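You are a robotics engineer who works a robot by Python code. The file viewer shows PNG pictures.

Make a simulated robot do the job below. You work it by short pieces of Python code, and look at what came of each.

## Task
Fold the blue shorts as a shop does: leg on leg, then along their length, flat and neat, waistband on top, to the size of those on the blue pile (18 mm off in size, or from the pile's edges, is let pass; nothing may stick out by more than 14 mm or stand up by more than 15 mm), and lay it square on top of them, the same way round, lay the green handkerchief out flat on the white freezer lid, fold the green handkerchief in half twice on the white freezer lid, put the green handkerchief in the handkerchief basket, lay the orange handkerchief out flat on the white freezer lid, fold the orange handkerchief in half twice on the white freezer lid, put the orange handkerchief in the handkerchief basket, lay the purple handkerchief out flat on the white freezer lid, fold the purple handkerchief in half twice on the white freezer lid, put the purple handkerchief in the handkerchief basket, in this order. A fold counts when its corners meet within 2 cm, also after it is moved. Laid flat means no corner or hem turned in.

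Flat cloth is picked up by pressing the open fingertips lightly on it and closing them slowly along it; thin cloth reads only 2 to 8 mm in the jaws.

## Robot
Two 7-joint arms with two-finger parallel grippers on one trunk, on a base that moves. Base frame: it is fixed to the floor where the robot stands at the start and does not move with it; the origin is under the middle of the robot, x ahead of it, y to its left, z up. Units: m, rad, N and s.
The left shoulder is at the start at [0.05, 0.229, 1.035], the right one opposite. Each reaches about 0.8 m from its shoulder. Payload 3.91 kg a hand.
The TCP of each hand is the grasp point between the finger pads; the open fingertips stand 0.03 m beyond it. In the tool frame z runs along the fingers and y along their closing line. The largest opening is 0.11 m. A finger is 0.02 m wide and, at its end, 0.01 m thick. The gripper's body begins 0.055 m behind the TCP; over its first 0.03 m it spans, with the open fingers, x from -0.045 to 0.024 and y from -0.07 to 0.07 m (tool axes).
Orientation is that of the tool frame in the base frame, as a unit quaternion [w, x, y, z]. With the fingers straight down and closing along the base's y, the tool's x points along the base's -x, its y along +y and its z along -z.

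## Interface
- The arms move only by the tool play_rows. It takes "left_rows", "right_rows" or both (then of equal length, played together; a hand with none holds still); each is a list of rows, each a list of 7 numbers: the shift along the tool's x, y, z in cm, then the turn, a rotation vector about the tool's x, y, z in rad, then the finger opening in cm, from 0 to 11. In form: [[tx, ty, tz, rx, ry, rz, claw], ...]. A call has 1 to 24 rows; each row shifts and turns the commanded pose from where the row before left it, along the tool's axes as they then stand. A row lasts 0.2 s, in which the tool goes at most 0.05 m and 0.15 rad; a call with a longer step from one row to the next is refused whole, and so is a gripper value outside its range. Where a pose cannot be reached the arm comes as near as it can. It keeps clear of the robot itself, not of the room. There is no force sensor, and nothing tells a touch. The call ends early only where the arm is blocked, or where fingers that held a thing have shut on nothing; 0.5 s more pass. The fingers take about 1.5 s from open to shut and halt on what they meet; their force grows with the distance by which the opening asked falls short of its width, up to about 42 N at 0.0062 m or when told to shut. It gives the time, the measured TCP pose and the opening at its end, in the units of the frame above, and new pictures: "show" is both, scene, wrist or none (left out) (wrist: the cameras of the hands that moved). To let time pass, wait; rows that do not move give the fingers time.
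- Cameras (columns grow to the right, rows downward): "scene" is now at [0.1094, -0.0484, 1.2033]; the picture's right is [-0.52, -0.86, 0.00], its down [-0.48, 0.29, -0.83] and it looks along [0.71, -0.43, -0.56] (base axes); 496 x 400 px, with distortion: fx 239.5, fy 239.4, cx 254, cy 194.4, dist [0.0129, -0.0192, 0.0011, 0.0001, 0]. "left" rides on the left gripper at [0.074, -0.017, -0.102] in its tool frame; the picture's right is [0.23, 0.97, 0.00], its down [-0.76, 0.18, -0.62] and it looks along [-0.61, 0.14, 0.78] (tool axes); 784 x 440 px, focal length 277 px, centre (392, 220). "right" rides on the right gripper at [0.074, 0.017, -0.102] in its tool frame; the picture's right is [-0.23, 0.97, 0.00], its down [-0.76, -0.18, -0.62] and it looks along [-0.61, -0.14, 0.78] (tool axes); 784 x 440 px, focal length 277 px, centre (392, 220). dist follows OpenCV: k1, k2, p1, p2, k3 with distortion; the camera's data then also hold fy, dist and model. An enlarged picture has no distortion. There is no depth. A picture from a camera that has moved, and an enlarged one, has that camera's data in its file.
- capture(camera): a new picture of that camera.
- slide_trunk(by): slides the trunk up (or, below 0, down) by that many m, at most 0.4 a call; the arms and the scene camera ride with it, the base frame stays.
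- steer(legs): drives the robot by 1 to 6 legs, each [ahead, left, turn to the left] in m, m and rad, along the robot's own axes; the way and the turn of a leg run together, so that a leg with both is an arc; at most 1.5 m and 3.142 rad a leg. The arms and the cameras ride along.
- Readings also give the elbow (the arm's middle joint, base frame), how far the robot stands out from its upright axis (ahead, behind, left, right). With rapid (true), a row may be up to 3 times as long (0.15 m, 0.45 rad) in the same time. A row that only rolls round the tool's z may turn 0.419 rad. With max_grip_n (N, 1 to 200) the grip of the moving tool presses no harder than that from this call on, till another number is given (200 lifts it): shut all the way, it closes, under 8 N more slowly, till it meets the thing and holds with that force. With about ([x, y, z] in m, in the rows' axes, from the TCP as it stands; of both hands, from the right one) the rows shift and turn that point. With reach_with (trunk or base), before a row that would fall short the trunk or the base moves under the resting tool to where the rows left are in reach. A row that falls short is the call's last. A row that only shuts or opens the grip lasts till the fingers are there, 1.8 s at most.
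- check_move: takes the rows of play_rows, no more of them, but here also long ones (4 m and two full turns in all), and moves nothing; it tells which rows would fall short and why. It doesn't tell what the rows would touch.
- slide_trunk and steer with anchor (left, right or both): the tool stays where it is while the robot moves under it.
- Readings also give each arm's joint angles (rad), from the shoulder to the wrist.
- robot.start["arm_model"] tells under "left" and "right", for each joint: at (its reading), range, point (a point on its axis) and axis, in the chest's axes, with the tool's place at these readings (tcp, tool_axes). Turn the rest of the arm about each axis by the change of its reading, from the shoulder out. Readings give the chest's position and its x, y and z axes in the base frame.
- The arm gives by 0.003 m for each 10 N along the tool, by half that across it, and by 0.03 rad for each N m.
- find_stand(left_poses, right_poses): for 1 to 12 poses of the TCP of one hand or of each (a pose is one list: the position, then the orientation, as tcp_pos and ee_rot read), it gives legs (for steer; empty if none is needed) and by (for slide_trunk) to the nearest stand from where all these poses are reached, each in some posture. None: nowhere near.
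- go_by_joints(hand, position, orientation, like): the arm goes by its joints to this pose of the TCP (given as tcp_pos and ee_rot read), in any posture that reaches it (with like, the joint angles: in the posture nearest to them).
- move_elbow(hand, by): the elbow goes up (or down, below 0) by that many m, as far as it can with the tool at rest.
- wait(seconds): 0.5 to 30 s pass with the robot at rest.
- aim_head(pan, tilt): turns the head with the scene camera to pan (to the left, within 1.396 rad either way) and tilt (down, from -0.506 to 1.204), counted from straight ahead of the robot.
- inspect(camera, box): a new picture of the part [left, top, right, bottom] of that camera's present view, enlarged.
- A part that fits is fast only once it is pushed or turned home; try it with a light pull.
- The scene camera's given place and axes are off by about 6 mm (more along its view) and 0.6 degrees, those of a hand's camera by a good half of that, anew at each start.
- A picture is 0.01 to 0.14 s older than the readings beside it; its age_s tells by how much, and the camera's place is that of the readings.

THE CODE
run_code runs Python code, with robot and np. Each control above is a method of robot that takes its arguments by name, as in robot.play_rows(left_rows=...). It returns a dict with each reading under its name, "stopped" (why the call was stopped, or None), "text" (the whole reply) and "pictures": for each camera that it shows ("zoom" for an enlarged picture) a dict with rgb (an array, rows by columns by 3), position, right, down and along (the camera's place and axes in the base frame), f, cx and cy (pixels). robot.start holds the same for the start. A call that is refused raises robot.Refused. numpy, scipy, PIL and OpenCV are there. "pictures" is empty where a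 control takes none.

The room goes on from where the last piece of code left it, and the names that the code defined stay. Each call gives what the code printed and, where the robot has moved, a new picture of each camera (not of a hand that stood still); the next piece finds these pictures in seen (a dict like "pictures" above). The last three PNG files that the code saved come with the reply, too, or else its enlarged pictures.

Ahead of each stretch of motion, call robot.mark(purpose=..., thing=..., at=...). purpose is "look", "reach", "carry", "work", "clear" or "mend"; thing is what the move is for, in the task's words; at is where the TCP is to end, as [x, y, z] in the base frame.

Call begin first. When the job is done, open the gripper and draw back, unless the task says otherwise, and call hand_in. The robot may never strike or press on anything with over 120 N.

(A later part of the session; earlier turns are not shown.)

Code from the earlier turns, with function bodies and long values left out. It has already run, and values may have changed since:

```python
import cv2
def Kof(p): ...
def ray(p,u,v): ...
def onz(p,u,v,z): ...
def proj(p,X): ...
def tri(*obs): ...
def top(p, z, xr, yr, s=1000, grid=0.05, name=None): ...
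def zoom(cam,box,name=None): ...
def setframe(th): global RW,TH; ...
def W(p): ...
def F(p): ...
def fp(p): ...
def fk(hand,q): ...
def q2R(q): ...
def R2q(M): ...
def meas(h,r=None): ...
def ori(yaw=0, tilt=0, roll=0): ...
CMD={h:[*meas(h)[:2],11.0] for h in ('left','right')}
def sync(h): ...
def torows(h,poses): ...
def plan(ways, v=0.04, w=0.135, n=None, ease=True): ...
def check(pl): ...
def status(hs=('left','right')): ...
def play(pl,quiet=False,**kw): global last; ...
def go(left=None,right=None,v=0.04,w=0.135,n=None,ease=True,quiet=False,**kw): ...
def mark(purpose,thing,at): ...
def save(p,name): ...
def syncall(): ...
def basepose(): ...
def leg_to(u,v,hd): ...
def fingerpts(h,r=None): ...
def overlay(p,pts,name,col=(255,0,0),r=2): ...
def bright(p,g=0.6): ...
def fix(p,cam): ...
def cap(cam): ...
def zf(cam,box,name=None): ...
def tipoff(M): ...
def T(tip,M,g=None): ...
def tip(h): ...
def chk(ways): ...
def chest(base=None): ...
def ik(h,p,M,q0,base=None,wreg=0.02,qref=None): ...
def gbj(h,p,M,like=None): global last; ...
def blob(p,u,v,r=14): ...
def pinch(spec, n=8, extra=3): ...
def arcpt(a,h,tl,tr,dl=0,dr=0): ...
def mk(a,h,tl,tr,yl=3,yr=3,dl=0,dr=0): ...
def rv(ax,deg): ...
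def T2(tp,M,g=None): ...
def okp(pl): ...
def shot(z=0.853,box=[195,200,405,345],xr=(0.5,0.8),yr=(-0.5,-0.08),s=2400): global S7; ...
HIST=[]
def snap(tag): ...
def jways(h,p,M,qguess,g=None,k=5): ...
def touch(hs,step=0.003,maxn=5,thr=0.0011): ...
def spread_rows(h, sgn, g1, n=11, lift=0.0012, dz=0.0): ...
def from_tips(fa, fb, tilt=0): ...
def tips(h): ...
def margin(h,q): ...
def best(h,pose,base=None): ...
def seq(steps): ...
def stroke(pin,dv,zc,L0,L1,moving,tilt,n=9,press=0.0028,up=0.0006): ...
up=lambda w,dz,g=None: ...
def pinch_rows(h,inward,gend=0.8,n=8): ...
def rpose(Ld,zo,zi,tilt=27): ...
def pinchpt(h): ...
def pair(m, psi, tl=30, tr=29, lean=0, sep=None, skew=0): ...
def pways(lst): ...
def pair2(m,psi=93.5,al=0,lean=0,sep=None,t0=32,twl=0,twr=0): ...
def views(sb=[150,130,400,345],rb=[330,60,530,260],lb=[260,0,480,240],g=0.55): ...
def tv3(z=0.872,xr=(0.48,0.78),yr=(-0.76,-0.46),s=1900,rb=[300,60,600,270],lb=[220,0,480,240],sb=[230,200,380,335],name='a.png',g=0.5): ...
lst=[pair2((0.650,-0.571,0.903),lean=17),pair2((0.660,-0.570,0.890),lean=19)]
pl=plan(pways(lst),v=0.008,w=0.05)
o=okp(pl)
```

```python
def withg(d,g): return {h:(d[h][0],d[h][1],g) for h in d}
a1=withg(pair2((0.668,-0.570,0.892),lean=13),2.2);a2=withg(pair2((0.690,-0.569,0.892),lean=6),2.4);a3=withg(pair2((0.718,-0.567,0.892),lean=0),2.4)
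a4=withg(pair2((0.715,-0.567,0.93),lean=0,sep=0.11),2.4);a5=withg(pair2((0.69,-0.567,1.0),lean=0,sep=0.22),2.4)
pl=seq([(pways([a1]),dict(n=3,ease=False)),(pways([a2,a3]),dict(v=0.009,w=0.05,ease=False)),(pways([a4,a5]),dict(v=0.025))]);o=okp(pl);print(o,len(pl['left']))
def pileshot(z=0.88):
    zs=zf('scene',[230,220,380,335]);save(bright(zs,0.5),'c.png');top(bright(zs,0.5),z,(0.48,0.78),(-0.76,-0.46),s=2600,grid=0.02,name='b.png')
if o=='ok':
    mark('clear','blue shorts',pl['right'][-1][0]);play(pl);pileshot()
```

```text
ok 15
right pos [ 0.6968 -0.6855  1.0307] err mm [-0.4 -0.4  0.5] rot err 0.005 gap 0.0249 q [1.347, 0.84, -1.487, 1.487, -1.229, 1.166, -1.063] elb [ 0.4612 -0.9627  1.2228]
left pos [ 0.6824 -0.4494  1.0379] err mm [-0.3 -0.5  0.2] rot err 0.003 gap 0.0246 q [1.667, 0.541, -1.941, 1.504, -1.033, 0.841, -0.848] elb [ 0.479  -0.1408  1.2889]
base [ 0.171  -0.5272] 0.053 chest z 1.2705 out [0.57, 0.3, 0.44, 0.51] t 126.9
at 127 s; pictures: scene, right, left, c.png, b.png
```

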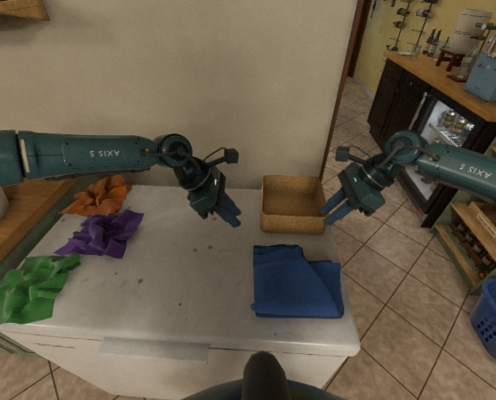

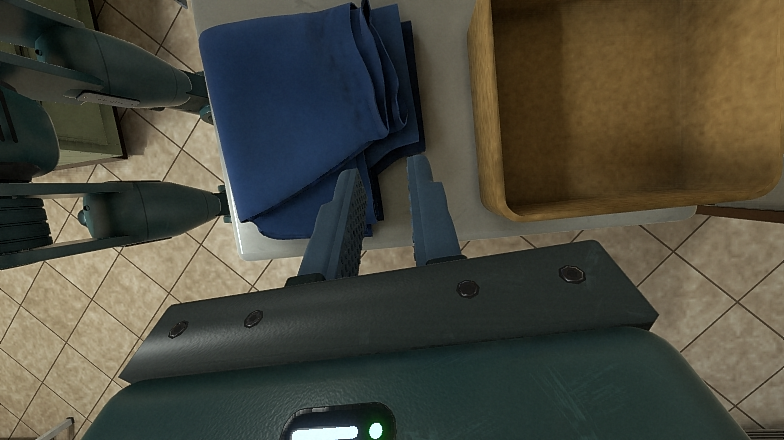

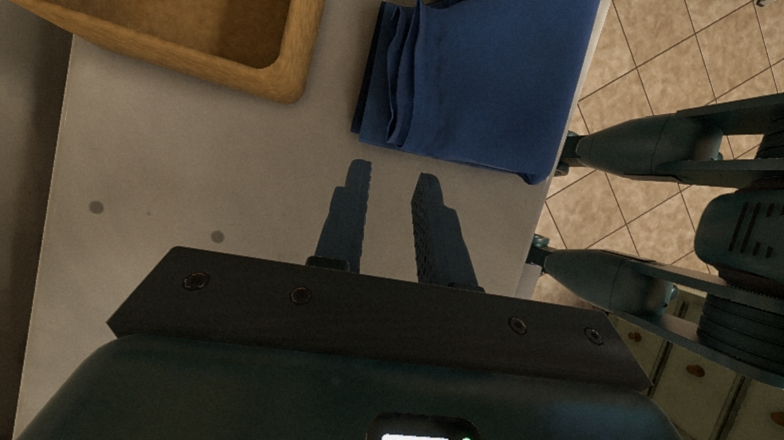

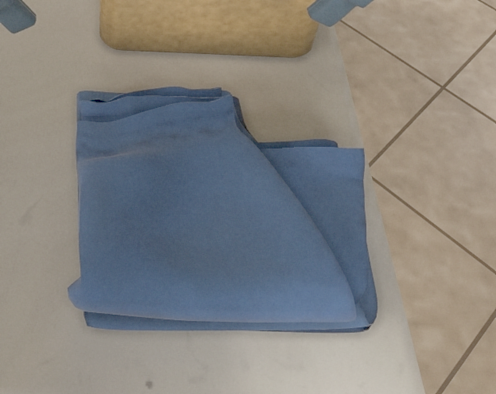

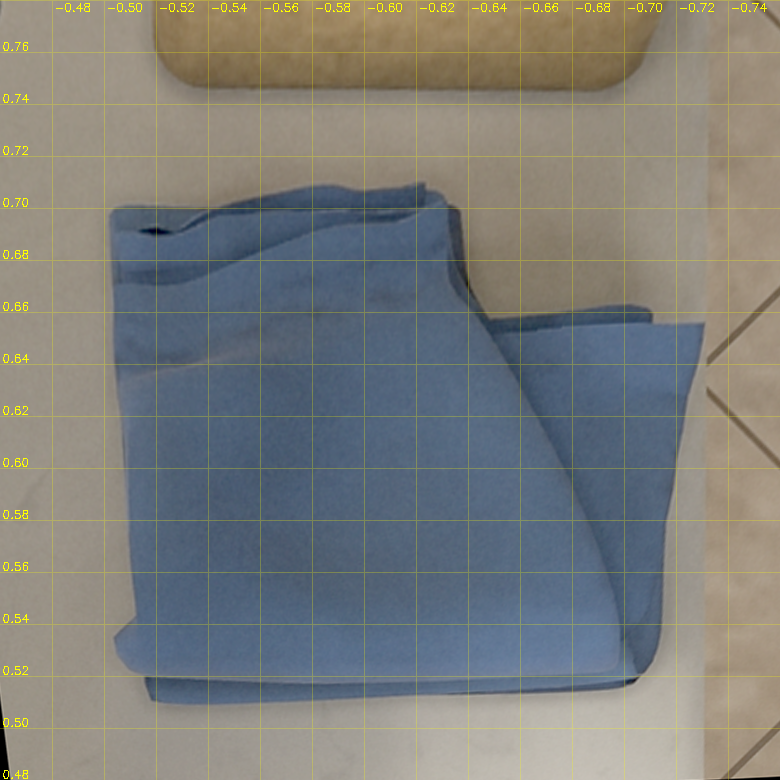

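```python
snap('placed')
zl=zf('left',[330,0,620,200]);zr=zf('right',[185,0,445,250]);zs=zf('scene',[245,240,350,325])
save(bright(zl,0.5),'a.png');save(bright(zr,0.5),'b.png');save(bright(zs,0.5),'c.png')
print(zl['position'],zr['position'],zs['position'])
```

```text
[ 0.7003 -0.46    1.163 ] [ 0.7176 -0.6757  1.156 ] [ 0.2911 -0.5237  1.4274]
at 127 s; pictures: a.png, b.png, c.png
```

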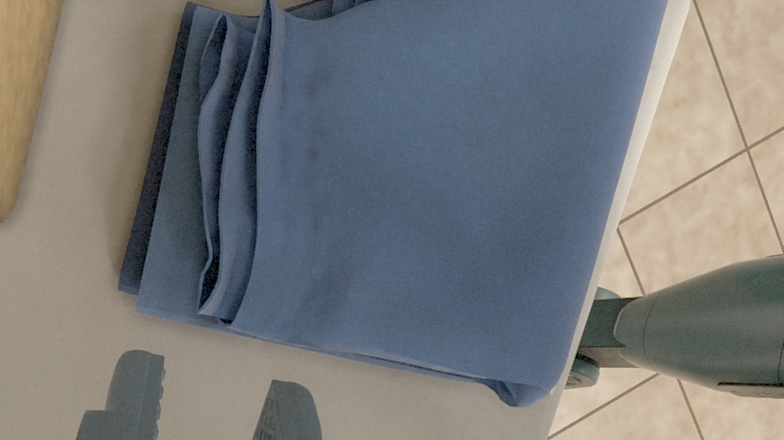

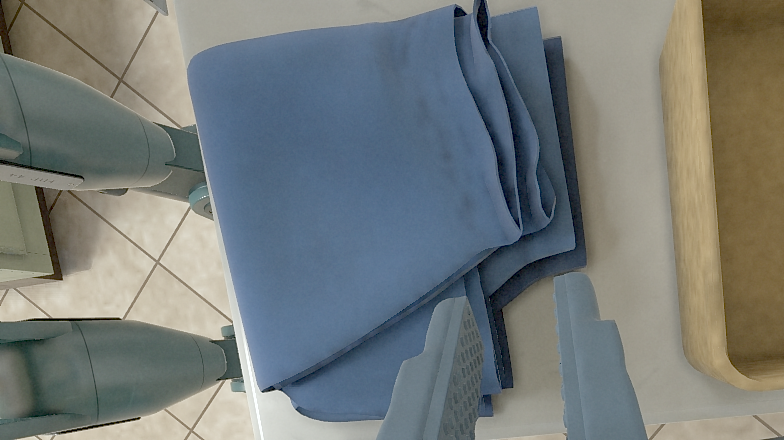

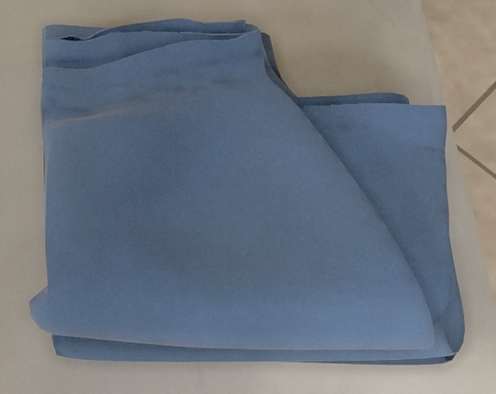

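```python
print('pile far-left',tri((zl,137,311),(zr,537,7),(zs,42,25)))
print('top sheet waist left',tri((zl,230,322),(zr,455,6),(zs,42,67)))
print('inner waist left',tri((zl,197,314),(zs,59,37)))
print('waist right',tri((zr,520,235),(zs,262,34)))
print('lower waist right',tri((zr,553,218),(zs,245,20)))
print('fold right',tri((zr,262,390),(zs,433,346)))
print('crotch',tri((zl,515,406),(zs,30,305)))
print('fold left',tri((zl,555,388),(zr,192,58),(zs,47,330)))
print('pile waist right',onz(zr,574,249,0.866),'lower pile', onz(zr,586,264,0.853))
print('hem corner',onz(zs,446,106,0.88),onz(zs,446,106,0.89),'bottom leg',onz(zs,408,97,0.87))
R14=HIST[-1]['right'];save(bright(zf('right',[330,170,410,250]),0.5),'a.png')
```

```text
pile far-left (array([ 0.7097, -0.5015,  0.8678]), [0.0009, 0.0011, 0.0005])
top sheet waist left (array([ 0.6678, -0.5042,  0.8859]), [0.0018, 0.0018, 0.0015])
inner waist left (array([ 0.6837, -0.5087,  0.8891]), [0.0039, 0.0039])
waist right (array([ 0.6878, -0.6272,  0.8976]), [0.0025, 0.0025])
lower waist right (array([ 0.7051, -0.6197,  0.888 ]), [0.003, 0.003])
fold right (array([ 0.5205, -0.6913,  0.8871]), [0.0029, 0.0029])
crotch (array([ 0.5275, -0.5044,  0.8926]), [0.0004, 0.0004])
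fold left (array([ 0.5185, -0.5117,  0.8979]), [0.0053, 0.0084, 0.0044])
pile waist right [ 0.7154 -0.6311  0.866 ] lower pile [ 0.7213 -0.6389  0.853 ]
hem corner [ 0.6553 -0.7315  0.88  ] [ 0.6486 -0.7277  0.89  ] bottom leg [ 0.6669 -0.7147  0.87  ]
at 127 s; pictures: a.png
```

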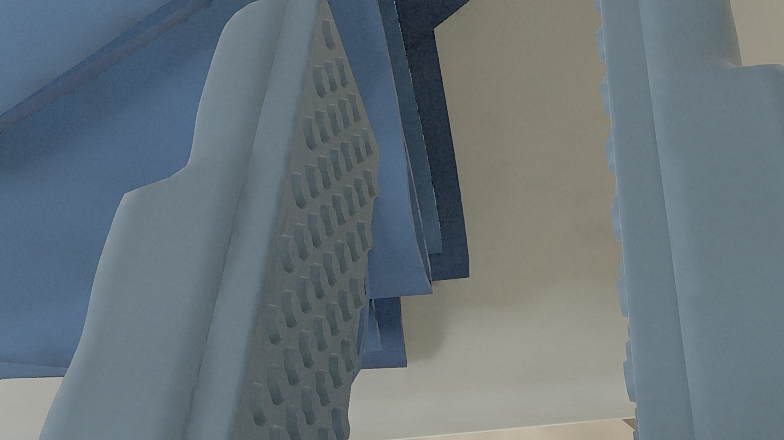

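```python
def tangent_circle(pa,uva,pb,uvb,z0):
    # circle in the u-z plane lying on z0, with both rays tangent on its near (-u) side
    rows=[];rhs=[]
    for p,uv in ((pa,uva),(pb,uvb)):
        o,d=ray(p,*uv);d2=np.array([d[0],d[2]]);d2/=np.linalg.norm(d2);n=np.array([-d2[1],d2[0]])
        if n[0]<0:n=-n
        rows.append([n[0],n[1]-1]);rhs.append(n@np.array([o[0],o[2]])-n[1]*z0)
    cu,r=np.linalg.solve(np.array(rows),np.array(rhs));return round(cu-r,4),round(2*r,4)
for uvr,uvl in [((193,110),(581,300)),((212,200),(613,185)),((237,300),(648,65))]:
    a=onz(zr,*uvr,0.89);b=onz(zl,*uvl,0.89);print(a,b)
    col=int(np.interp(-a[1],[0.512,0.69],[47,433]))
    row=float(np.interp(col,[47,120,200,300,433],[333,340,346,350,348]))
    print(tangent_circle(zs,(col,row),zr,uvr,0.866),tangent_circle(zs,(col,row),zl,uvl,0.871))
```

```text
[ 0.5143 -0.5281  0.89  ] [ 0.5093 -0.5599  0.89  ]
(np.float64(0.5181), np.float64(0.0435)) (np.float64(0.516), np.float64(0.0435))
[ 0.5152 -0.5774  0.89  ] [ 0.5112 -0.613   0.89  ]
(np.float64(0.5171), np.float64(0.0397)) (np.float64(0.5153), np.float64(0.0381))
[ 0.5188 -0.6346  0.89  ] [ 0.5123 -0.6666  0.89  ]
(np.float64(0.5185), np.float64(0.0355)) (np.float64(0.5161), np.float64(0.0374))
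at 127 s; pictures: none, as the robot has not moved
```

```python
MLp=ori(93.5-180,22);MRp=ori(93.5,22)
AL=np.array([0.677,-0.530]);AR=np.array([0.685,-0.610])
pl=plan({'left':[T((0.672,-0.52,0.935),MLp,0.6),T((*AL,0.90),MLp,0.6),T((*AL,0.8825),MLp,0.6)],'right':[T((0.68,-0.62,0.928),MRp,0.6),T((*AR,0.895),MRp,0.6),T((*AR,0.875),MRp,0.6)]},v=0.02)
o=okp(pl);print(o)
for h,M,A in (('left',MLp,AL),('right',MRp,AR)): print(h,T((*A,0.88),M)[0]+M@np.array([0.074,0,-0.102]))
```

```text
ok
left [ 0.6787 -0.5575  1.0335]
right [ 0.6833 -0.5825  1.0335]
at 127 s; pictures: scene
```

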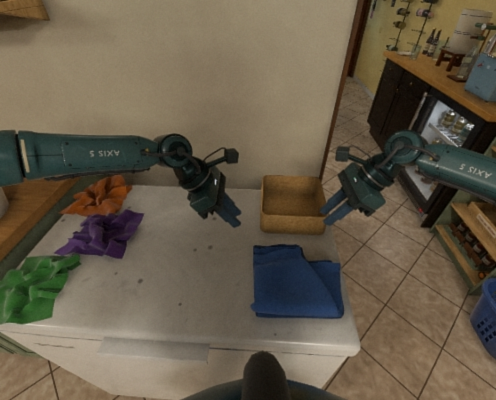

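```python
MLp=ori(93.5-180,32);MRp=ori(93.5,32)
AL=np.array([0.677,-0.528]);AR=np.array([0.685,-0.611])
pl=plan({'left':[T((0.668,-0.52,0.935),MLp,0.6),T((AL[0]-0.004,AL[1],0.902),MLp,0.6),T((*AL,0.8835),MLp,0.6)],'right':[T((0.675,-0.62,0.928),MRp,0.6),T((AR[0]-0.005,AR[1],0.897),MRp,0.6),T((*AR,0.876),MRp,0.6)]},v=0.02)
o=okp(pl);print(o)
if o=='ok':
    mark('work','blue shorts',pl['right'][-1][0]);play(pl);print(touch(['left','right'],thr=0.0015));pileshot()
```

```text
ok
left pos [ 0.6773 -0.5204  0.9193] err mm [ 0.9 -0.6  5.6] rot err 0.012 gap 0.0058 q [1.429, 0.298, -1.997, 1.292, -1.11, 0.634, -0.846] elb [ 0.5054 -0.21    1.2189]
right pos [ 0.6846 -0.6193  0.9089] err mm [-0.9 -0.1  2.7] rot err 0.005 gap 0.0064 q [1.148, 0.637, -1.553, 1.351, -1.349, 0.939, -1.066] elb [ 0.4808 -0.9126  1.163 ]
base [ 0.1711 -0.5272] 0.053 chest z 1.2694 out [0.56, 0.3, 0.38, 0.46] t 129.2
left tip [ 0.6784 -0.5289  0.8889] err 8.3
right tip [ 0.6842 -0.6109  0.8784] err 5.4
{'left': np.float64(0.8888777773000128), 'right': np.float64(0.8784228711454767)}
at 130 s; pictures: scene, right, left, c.png, b.png
```

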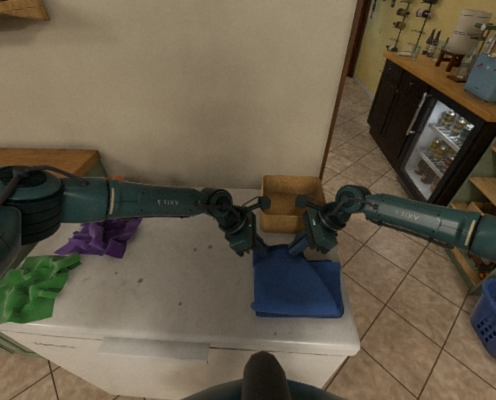

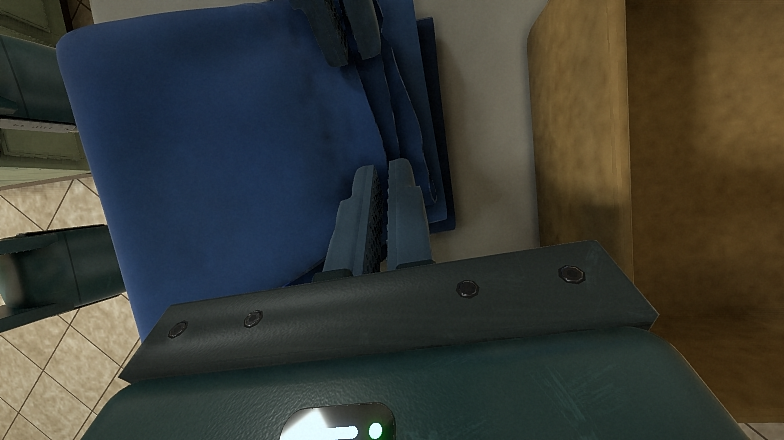

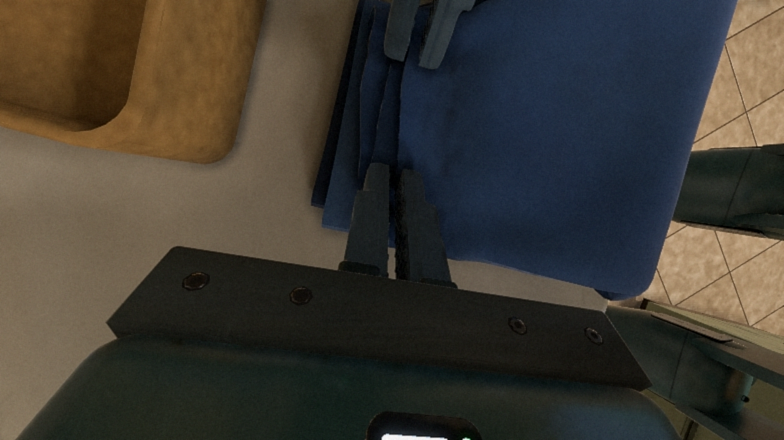

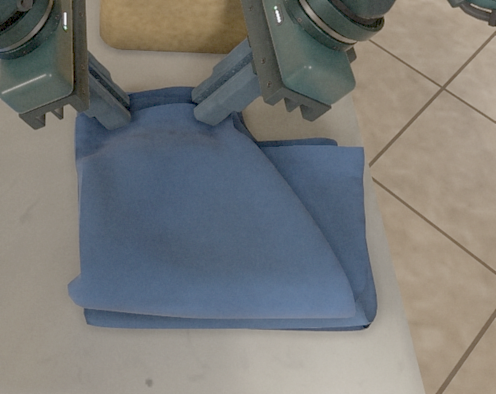

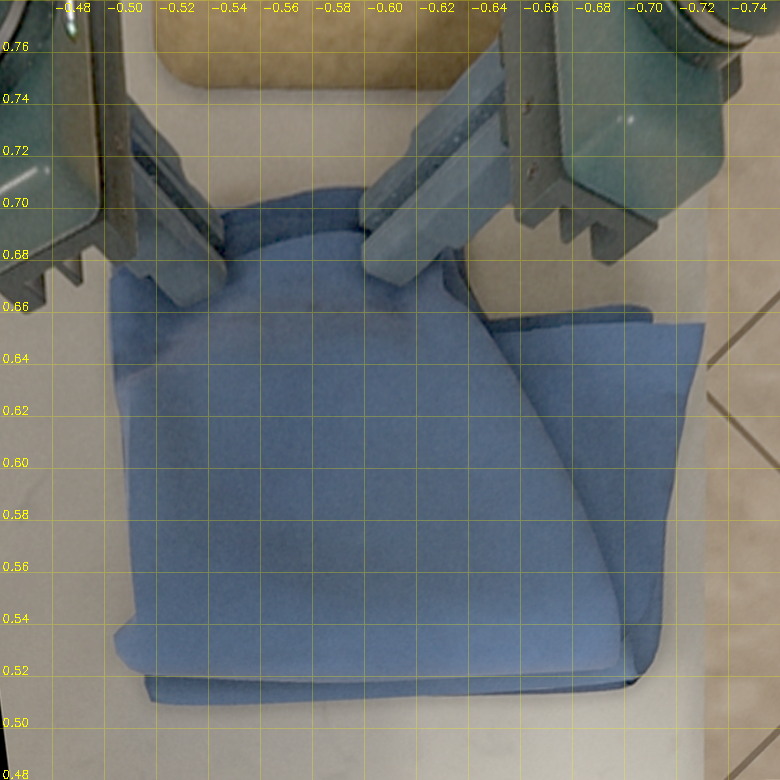

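```python
def touch(hs,step=0.003,maxn=6,thr=0.0011):
    done={h:None for h in hs}
    for i in range(maxn+1):
        for h in hs:
            e=meas(h)[0][2]-CMD[h][0][2]
            if done[h] is None:
                print(h,'tip',tip(h),'err',round(e*1000,1))
                if e>thr: done[h]=tip(h)[2]
        act=[h for h in hs if done[h] is None]
        if not act or i==maxn: break
        play({h:[(CMD[h][0]-np.array([0,0,step]),CMD[h][1],CMD[h][2])] for h in act},quiet=True)
    return done
pl=seq([({'left':[T((*AL,0.8872),MLp)],'right':[T((*AR,0.877),MRp)]},dict(n=1)),
        ({'left':[T((AL[0]+0.018,AL[1]+0.0005,0.8862),MLp)],'right':[T((AR[0]+0.014,AR[1]+0.0005,0.8765),MRp)]},dict(n=5))])
mark('work','blue shorts',pl['right'][-1][0]);play(pl);pileshot()
```

```text
right pos [ 0.6981 -0.6183  0.9088] err mm [-1.4  0.4  2.1] rot err 0.006 gap 0.0064 q [1.152, 0.6, -1.539, 1.278, -1.326, 0.965, -1.107] elb [ 0.4856 -0.9025  1.1609]
left pos [ 0.6929 -0.5198  0.9192] err mm [-1.6 -0.5  2.8] rot err 0.006 gap 0.0064 q [1.405, 0.271, -1.957, 1.197, -1.077, 0.693, -0.913] elb [ 0.5064 -0.2181  1.2122]
base [ 0.171  -0.5272] 0.053 chest z 1.2695 out [0.58, 0.3, 0.37, 0.45] t 131.3
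at 131 s; pictures: scene, right, left, c.png, b.png
```

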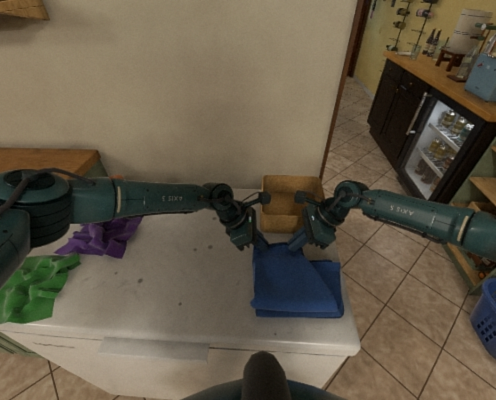

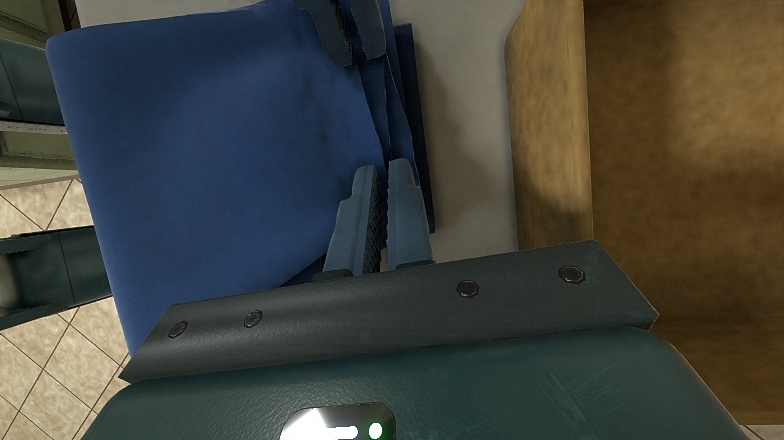

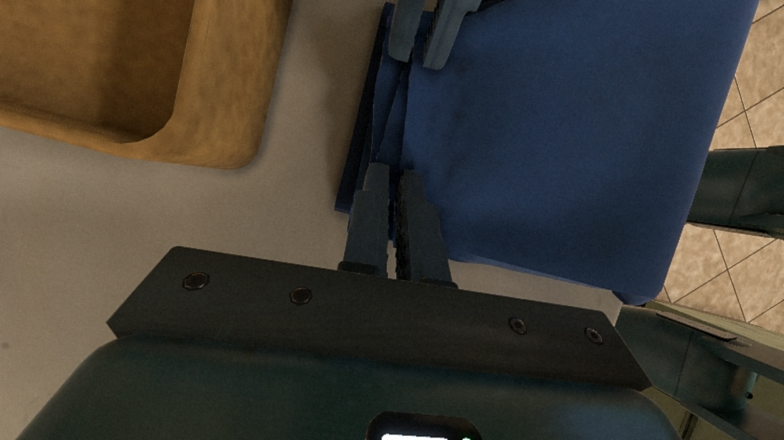

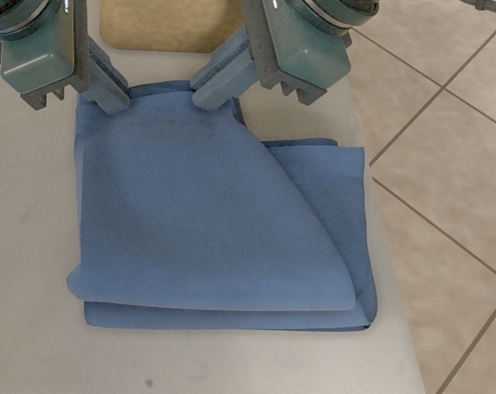

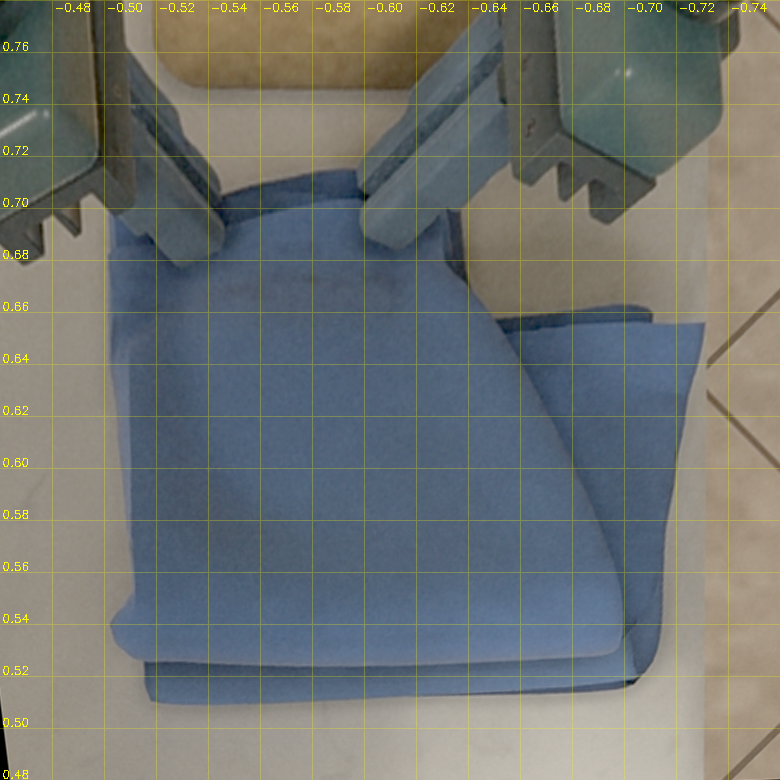

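```python
BL=np.array([0.532,-0.556]);BR=np.array([0.536,-0.640])
pl=plan({'left':[T((0.695,-0.528,0.915),MLp,0.8),T((0.61,-0.54,0.945),MLp,0.8),T((*BL,0.93),MLp,0.8),T((*BL,0.897),MLp,0.8)],
         'right':[T((0.699,-0.611,0.905),MRp,0.8),T((0.615,-0.625,0.935),MRp,0.8),T((*BR,0.92),MRp,0.8),T((*BR,0.887),MRp,0.8)]},v=0.02)
o=okp(pl);print(o)
if o=='ok':
    mark('work','blue shorts',pl['right'][-1][0]);play(pl);print(touch(['left','right'],thr=0.0012,step=0.0025));pileshot()
```

```text
ok
left pos [ 0.531  -0.5482  0.9271] err mm [-0.5 -0.4 -0.1] rot err 0.005 gap 0.0081 q [1.59, 0.314, -2.211, 1.883, -1.85, 0.407, 0.127] elb [ 0.5073 -0.2031  1.2619]
right pos [ 0.5361 -0.649   0.9172] err mm [-0.4 -0.8 -0. ] rot err 0.004 gap 0.0084 q [1.117, 1.0, -1.691, 2.004, -1.653, 0.764, -0.695] elb [ 0.4109 -0.9972  1.1859]
base [ 0.171  -0.5272] 0.053 chest z 1.2686 out [0.42, 0.3, 0.38, 0.54] t 134.2
left tip [ 0.5314 -0.5565  0.8969] err -0.1
right tip [ 0.5355 -0.6408  0.887 ] err -0.0
left tip [ 0.5316 -0.5562  0.8955] err 1.0
right tip [ 0.5352 -0.6404  0.8856] err 1.1
left tip [ 0.5317 -0.5563  0.8939] err 1.9
right tip [ 0.5351 -0.6402  0.8839] err 1.9
{'left': np.float64(0.893916423265693), 'right': np.float64(0.8839012701749117)}
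at 135 s; pictures: scene, right, left, c.png, b.png
```

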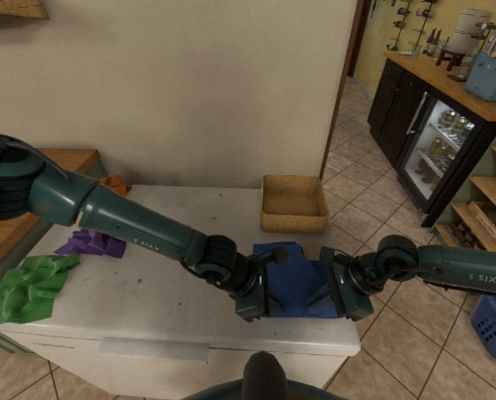

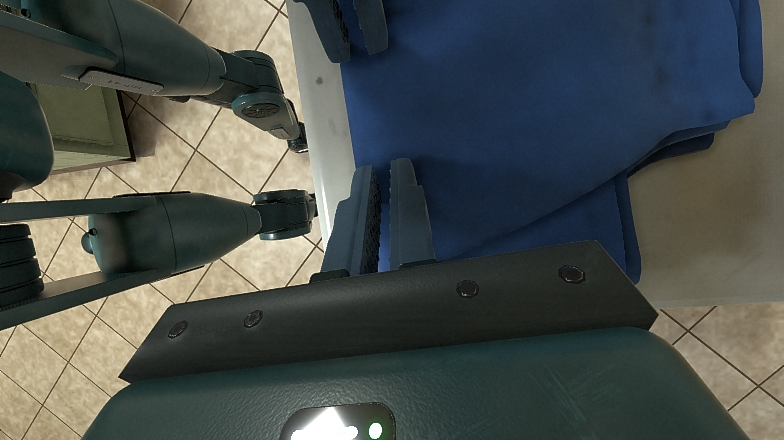

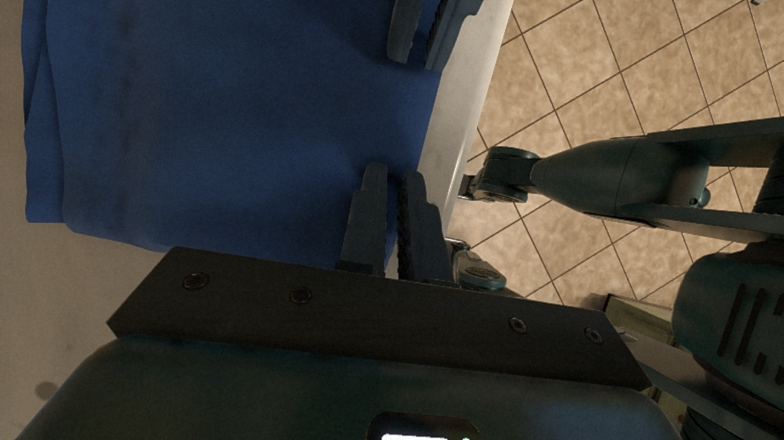

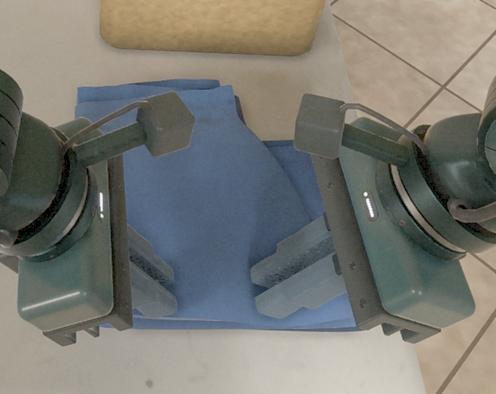

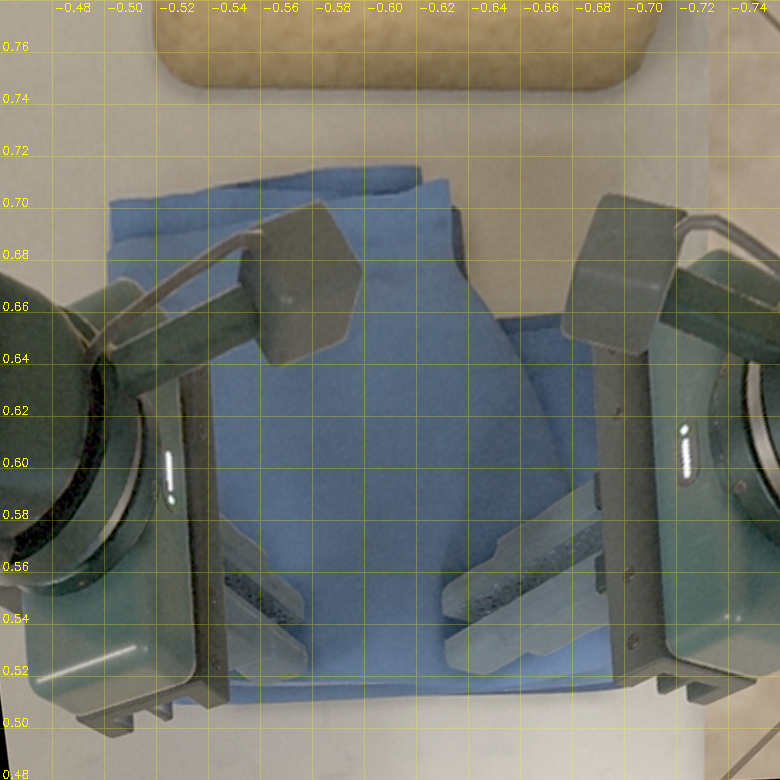

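```python
BL2=np.array([0.533,-0.517]);BR2=np.array([0.538,-0.678])
pl=seq([({'left':[T((*BL,0.889),MLp)],'right':[T((*BR,0.879),MRp)]},dict(n=2)),
        ({'left':[T((*BL,0.912),MLp),T((*BL2,0.922),MLp),T((*BL2,0.900),MLp)],'right':[T((*BR,0.902),MRp),T((*BR2,0.912),MRp),T((*BR2,0.890),MRp)]},dict(v=0.014)),
        ({'left':[T((*BL2,0.891),MLp)],'right':[T((*BR2,0.880),MRp)]},dict(n=2))])
print(okp(pl));mark('work','blue shorts',pl['right'][-1][0]);play(pl);print(tip('left'),tip('right'));pileshot()
```

```text
ok
right pos [ 0.5384 -0.6866  0.9136] err mm [-0.1 -0.3  3.4] rot err 0.004 gap 0.0084 q [1.11, 1.091, -1.698, 1.976, -1.548, 0.75, -0.867] elb [ 0.3903 -1.0139  1.1969]
left pos [ 0.5312 -0.5095  0.9235] err mm [-1.3 -0.8  2.3] rot err 0.007 gap 0.0081 q [1.555, 0.452, -2.201, 1.922, -1.813, 0.421, -0.024] elb [ 0.4911 -0.1634  1.254 ]
base [ 0.171  -0.5272] 0.053 chest z 1.2704 out [0.42, 0.3, 0.42, 0.56] t 137.7
[ 0.5316 -0.5179  0.8933] [ 0.5379 -0.6782  0.8834]
at 138 s; pictures: scene, right, left, c.png, b.png
```

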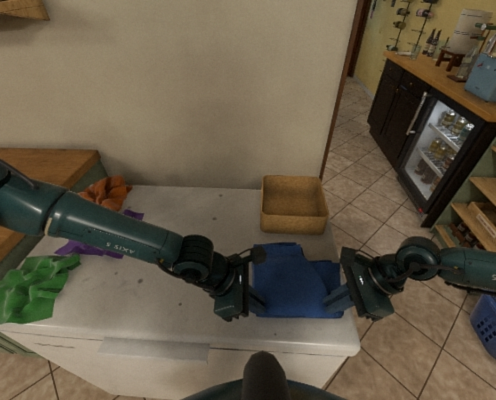

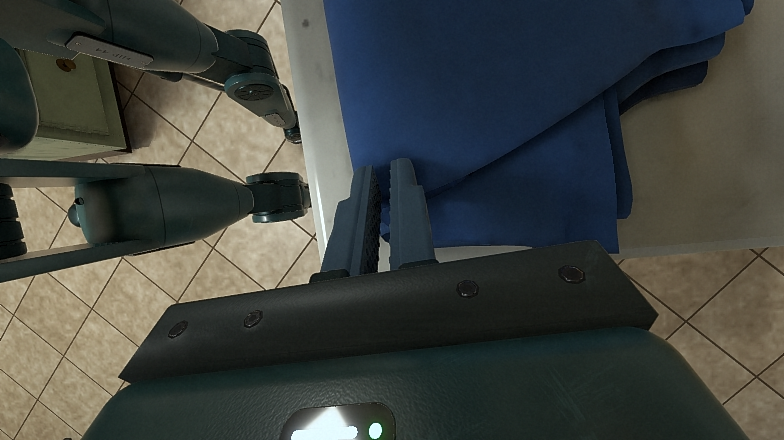

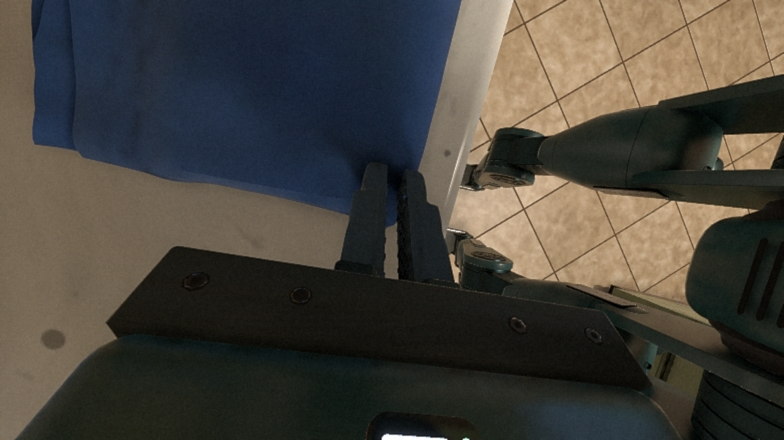

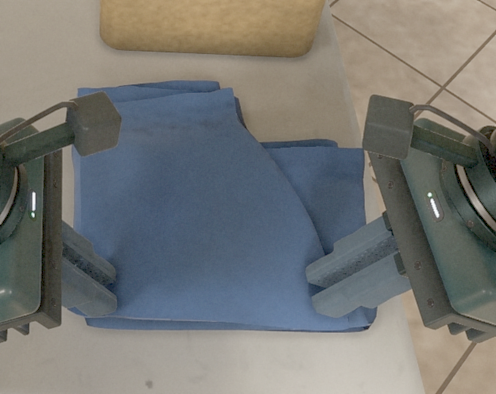

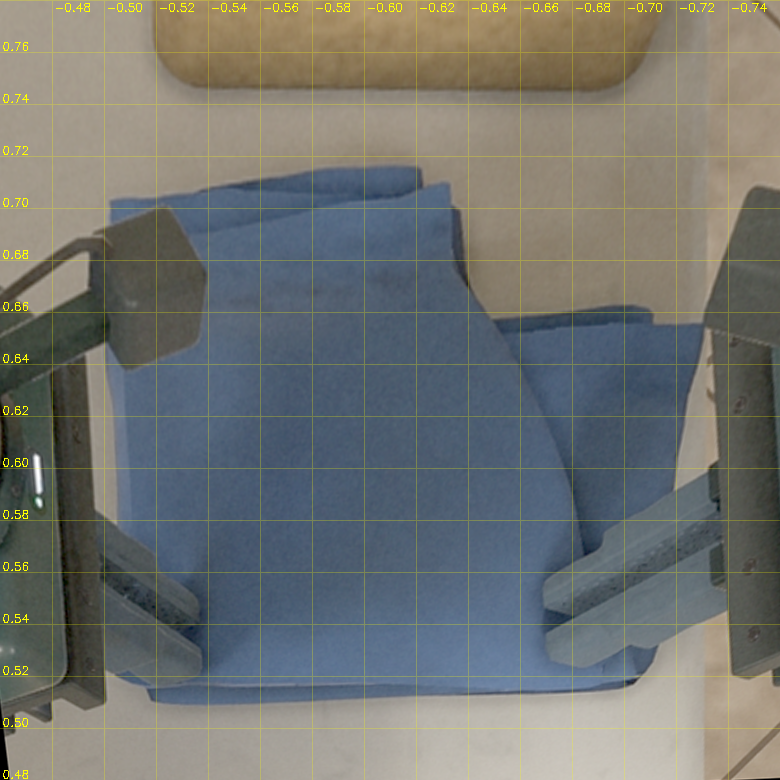

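```python
pl=plan({'left':[T((*BL2,0.92),MLp),T((0.58,-0.46,0.96),MLp),T((0.62,-0.42,0.965),ori(-86.5,40))],'right':[T((*BR2,0.91),MRp),T((0.58,-0.72,0.94),MRp),T((0.625,-0.745,0.945),MRp)]},v=0.025)
print(okp(pl));mark('clear','blue shorts',pl['right'][-1][0]);play(pl);snap('pressed')
zl=zf('left',[200,0,640,200]);zr=zf('right',[160,0,600,247]);zs=zf('scene',[245,237,350,322])
save(bright(zl,0.5),'a.png');save(bright(zr,0.5),'b.png');save(bright(zs,0.5),'c.png')
```

```text
ok
left pos [ 0.6193 -0.4075  0.9945] err mm [0.  0.1 0.7] rot err 0.006 gap 0.0078 q [1.532, 0.806, -1.936, 1.752, -1.061, 0.679, -0.974] elb [ 0.4295 -0.0766  1.2531]
right pos [ 0.6258 -0.7532  0.9752] err mm [ 0.3  0.1 -0. ] rot err 0.004 gap 0.0084 q [1.222, 1.114, -1.541, 1.707, -1.232, 1.04, -1.178] elb [ 0.3933 -1.0173  1.2172]
base [ 0.171  -0.5272] 0.053 chest z 1.2692 out [0.51, 0.3, 0.51, 0.56] t 139.5
at 139 s; pictures: scene, right, left, a.png, b.png, c.png
```

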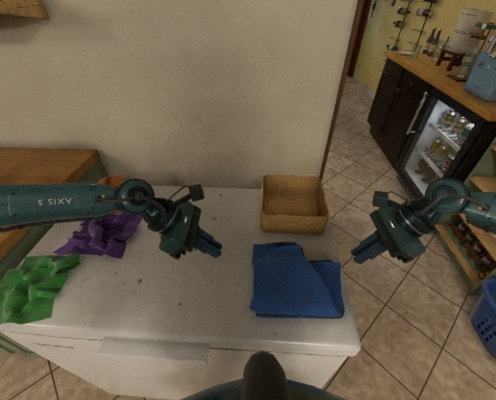

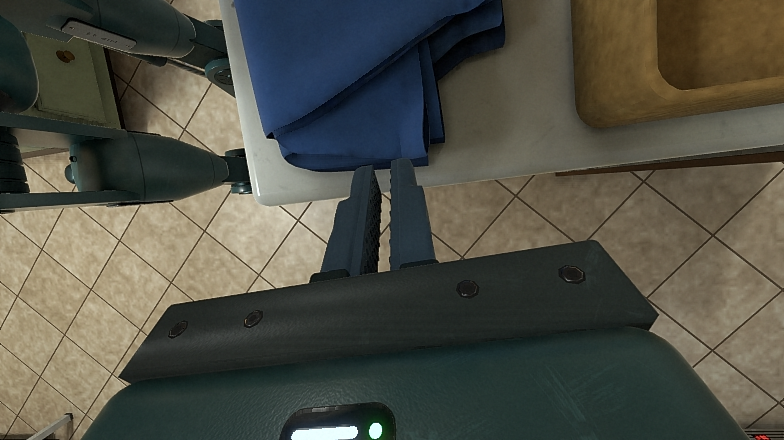

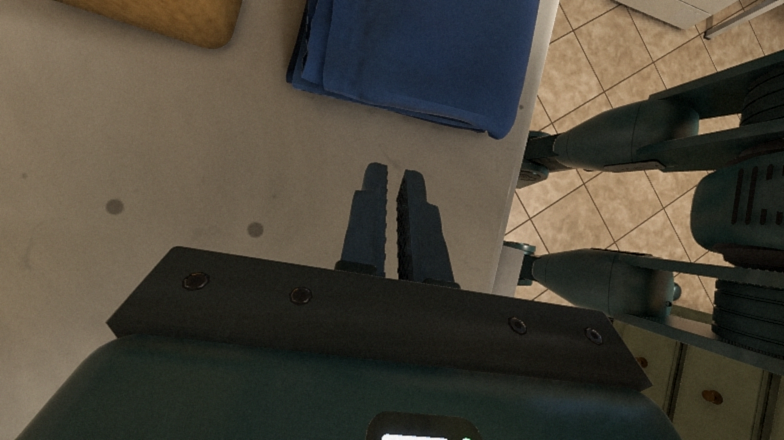

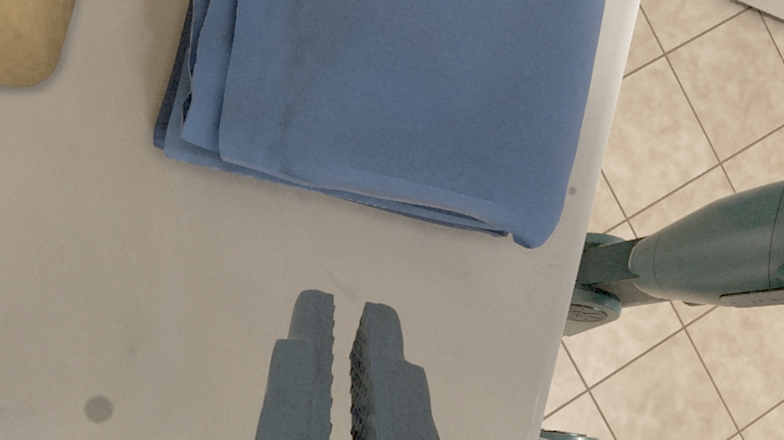

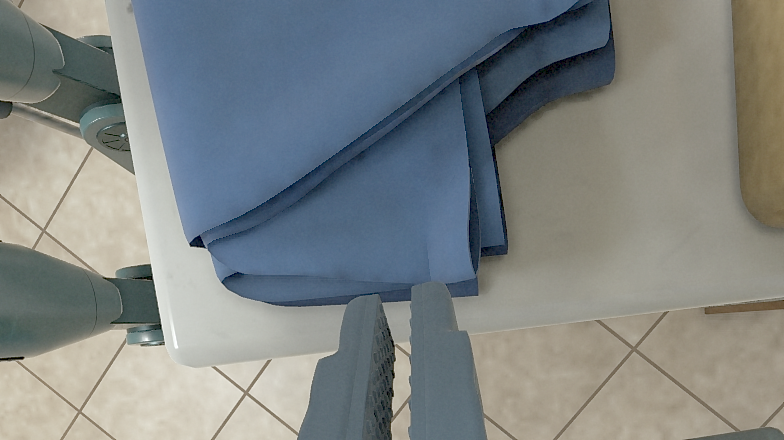

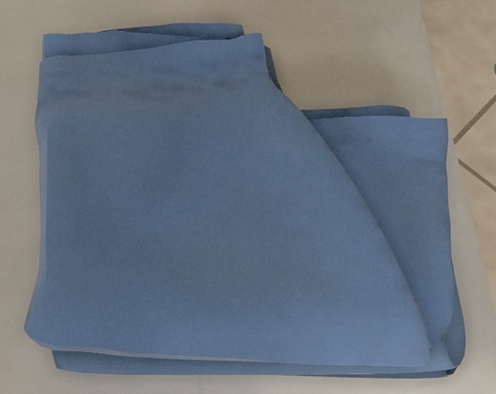

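```python
print(zl['position'],zr['position'])
print('top leg corner',tri((zr,476,279),(zs,447,119)))
print('bottom leg corner',tri((zr,505,252),(zs,409,109)))
print('pile corner',onz(zr,479,295,0.860),onz(zr,479,295,0.852))
print('notch top leg',tri((zr,221,281),(zs,441,337)))
print('fold right',tri((zr,192,243),(zs,429,360)))
print('crotch',tri((zl,535,248),(zs,25,325)))
print('top sheet waist left',tri((zl,221,158),(zs,40,62)))
print('inner waist left',tri((zl,182,138),(zs,43,35)))
print('pile far-left',onz(zl,167,156,0.872))
zr2=zf('right',[400,0,540,79]);save(bright(zr2,0.5),'a.png')
for uvl in [(563,190),(578,120),(596,35)]:
    b=onz(zl,*uvl,0.89);col=int(np.interp(-b[1],[0.512,0.69],[47,429]));row=float(np.interp(col,[47,120,200,300,429],[347,355,360,363,366]))
    print(b,tangent_circle(zs,(col,row),zl,uvl,0.871))
for uvr in [(180,205),(158,110),(138,15)]:
    b=onz(zr,*uvr,0.885);col=int(np.interp(-b[1],[0.512,0.69],[47,429]));row=float(np.interp(col,[47,120,200,300,429],[347,355,360,363,366]))
    print(b,tangent_circle(zs,(col,row),zr,uvr,0.866))
```

```text
[ 0.6365 -0.4003  1.1201] [ 0.6472 -0.7435  1.1003]
top leg corner (array([ 0.6481, -0.7249,  0.8928]), [0.0024, 0.0024])
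bottom leg corner (array([ 0.663 , -0.7122,  0.877 ]), [0.0005, 0.0005])
pile corner [ 0.6504 -0.7272  0.86  ] [ 0.6505 -0.7267  0.852 ]
notch top leg (array([ 0.5336, -0.704 ,  0.8784]), [0.0016, 0.0016])
fold right (array([ 0.5227, -0.6902,  0.883 ]), [0.0032, 0.0032])
crotch (array([ 0.5248, -0.503 ,  0.8915]), [0.0005, 0.0005])
top sheet waist left (array([ 0.6819, -0.5028,  0.8834]), [0.002, 0.002])
inner waist left (array([ 0.6991, -0.5041,  0.8874]), [0.0028, 0.0028])
pile far-left [ 0.7101 -0.5028  0.872 ]
[ 0.5163 -0.5371  0.89  ] (np.float64(0.5167), np.float64(0.0319))
[ 0.5165 -0.5746  0.89  ] (np.float64(0.5162), np.float64(0.0296))
[ 0.5168 -0.6207  0.89  ] (np.float64(0.5167), np.float64(0.0302))
[ 0.523  -0.6709  0.885 ] (np.float64(0.521), np.float64(0.0244))
[ 0.5206 -0.6297  0.885 ] (np.float64(0.5195), np.float64(0.0269))
[ 0.5192 -0.5902  0.885 ] (np.float64(0.5185), np.float64(0.0281))
at 139 s; pictures: a.png
```

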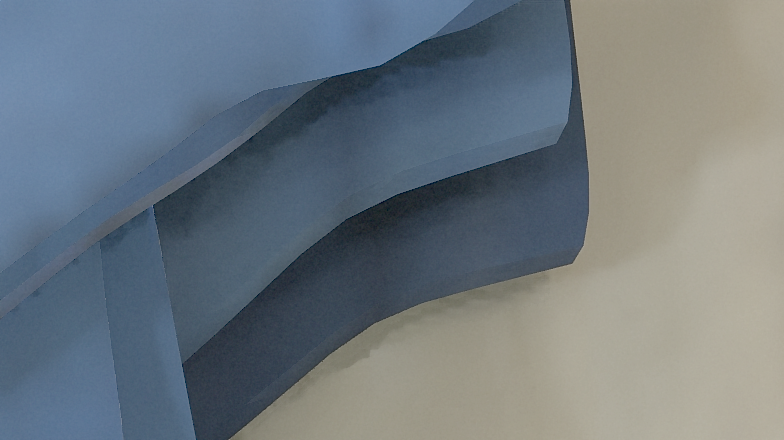

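```python
def zavg(cam,box,n=6):
    ps=[zf(cam,box) for i in range(n)];q=dict(ps[0]);a=np.mean([p['rgb'].astype(np.float32) for p in ps],0);q['rgb']=a;return q,float(np.abs(ps[0]['rgb'].astype(float)-ps[-1]['rgb']).mean())
ZS,nz=zavg('scene',[245,237,350,322],8);ZLf,nl=zavg('left',[270,0,560,163],8);ZR,nr=zavg('right',[220,0,520,170],8);print(nz,nl,nr)
def sweep(pa,pb,xr,yr,zs_,s=1500,sig=1.5,hp=9,win=11):
    out=[]
    for z in zs_:
        t=[]
        for p in (pa,pb):
            im=top(p,z,xr,yr,s=s,grid=0).astype(np.float32).sum(2);im=np.log(im+20)
            t.append(np.clip(cv2.GaussianBlur(im,(0,0),sig)-cv2.GaussianBlur(im,(0,0),hp),-0.03,0.03))
        a,b=t;G=lambda x:cv2.GaussianBlur(x,(0,0),win)
        out.append(G(a*b)/np.sqrt(G(a*a)*G(b*b)+1e-12))
    out=np.array(out);return zs_[out.argmax(0)],out.max(0)
xr,yr=(0.5,0.73),(-0.74,-0.49);zz=np.arange(0.865,0.92,0.001)
for nm,pb in (('left',ZLf),('right',ZR)):
    Hm,Cm=sweep(ZS,pb,xr,yr,zz)
    print(nm,'   ',' '.join('%6.2f'%v for v in np.arange(-0.52,-0.72,-0.02)))
    for u in np.r_[np.arange(0.70,0.56,-0.02),np.arange(0.56,0.524,-0.01)]:
        i=int((xr[1]-u)*1500);print('%.2f    '%u,' '.join(('%6.3f'%Hm[i,int((yr[1]-v)*1500)] if Cm[i,int((yr[1]-v)*1500)]>0.6 else '     .') for v in np.arange(-0.52,-0.72,-0.02)))
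```

```text
1.4575299519676874 2.959809833024119 6.1890451066790355
code80:10: RuntimeWarning: invalid value encountered in log
  im=top(p,z,xr,yr,s=s,grid=0).astype(np.float32).sum(2);im=np.log(im+20)
left      -0.52  -0.54  -0.56  -0.58  -0.60  -0.62  -0.64  -0.66  -0.68  -0.70
0.70          .      .      .      .      .      .      .      .      .      .
0.68          .      .      .      .      .      .      .      .      .      .
0.66          .      .      .      .      .      .      .      .      .      .
0.64          .      .      .      .      .      .      .      .      .      .
0.62      0.907      .      .      .      .      .      .      .      .      .
0.60      0.910  0.902      .      .      .      .      .      .      .      .
0.58          .      .      .      .      .      .      .      .      .      .
0.56          .      .      .      .      .      .      .      .      .      .
0.55          .      .      .      .      .      .      .      .      .      .
0.54          .      .      .      .      .      .      .      .      .      .
0.53          .      .      .      .      .      .      .      .      .      .
right      -0.52  -0.54  -0.56  -0.58  -0.60  -0.62  -0.64  -0.66  -0.68  -0.70
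0.70          .      .      .      .      .      .      .      .      .      .
0.68          .      .      .      .      .      .      .      .      .      .
0.66          .      .      .      .      .      .      .      .      .      .
0.64          .      .      .      .      .      .      .      .      .      .
0.62          .      .      .      .      .      .      .      .      .      .
0.60          .      .      .      .      .      .      .      .      .      .
0.58          .      .      .      .      .      .      .      .      .      .
0.56          .      .      .      .      .      .      .      .      .      .
0.55          .      .      .      .      .      .      .      .      .      .
0.54          .      .      .      .      .      .      .      .      .      .
0.53          .      .      .      .      .      .      .      .      .      .
at 139 s; pictures: 344_zoom.png, 345_zoom.png, 346_zoom.png
```

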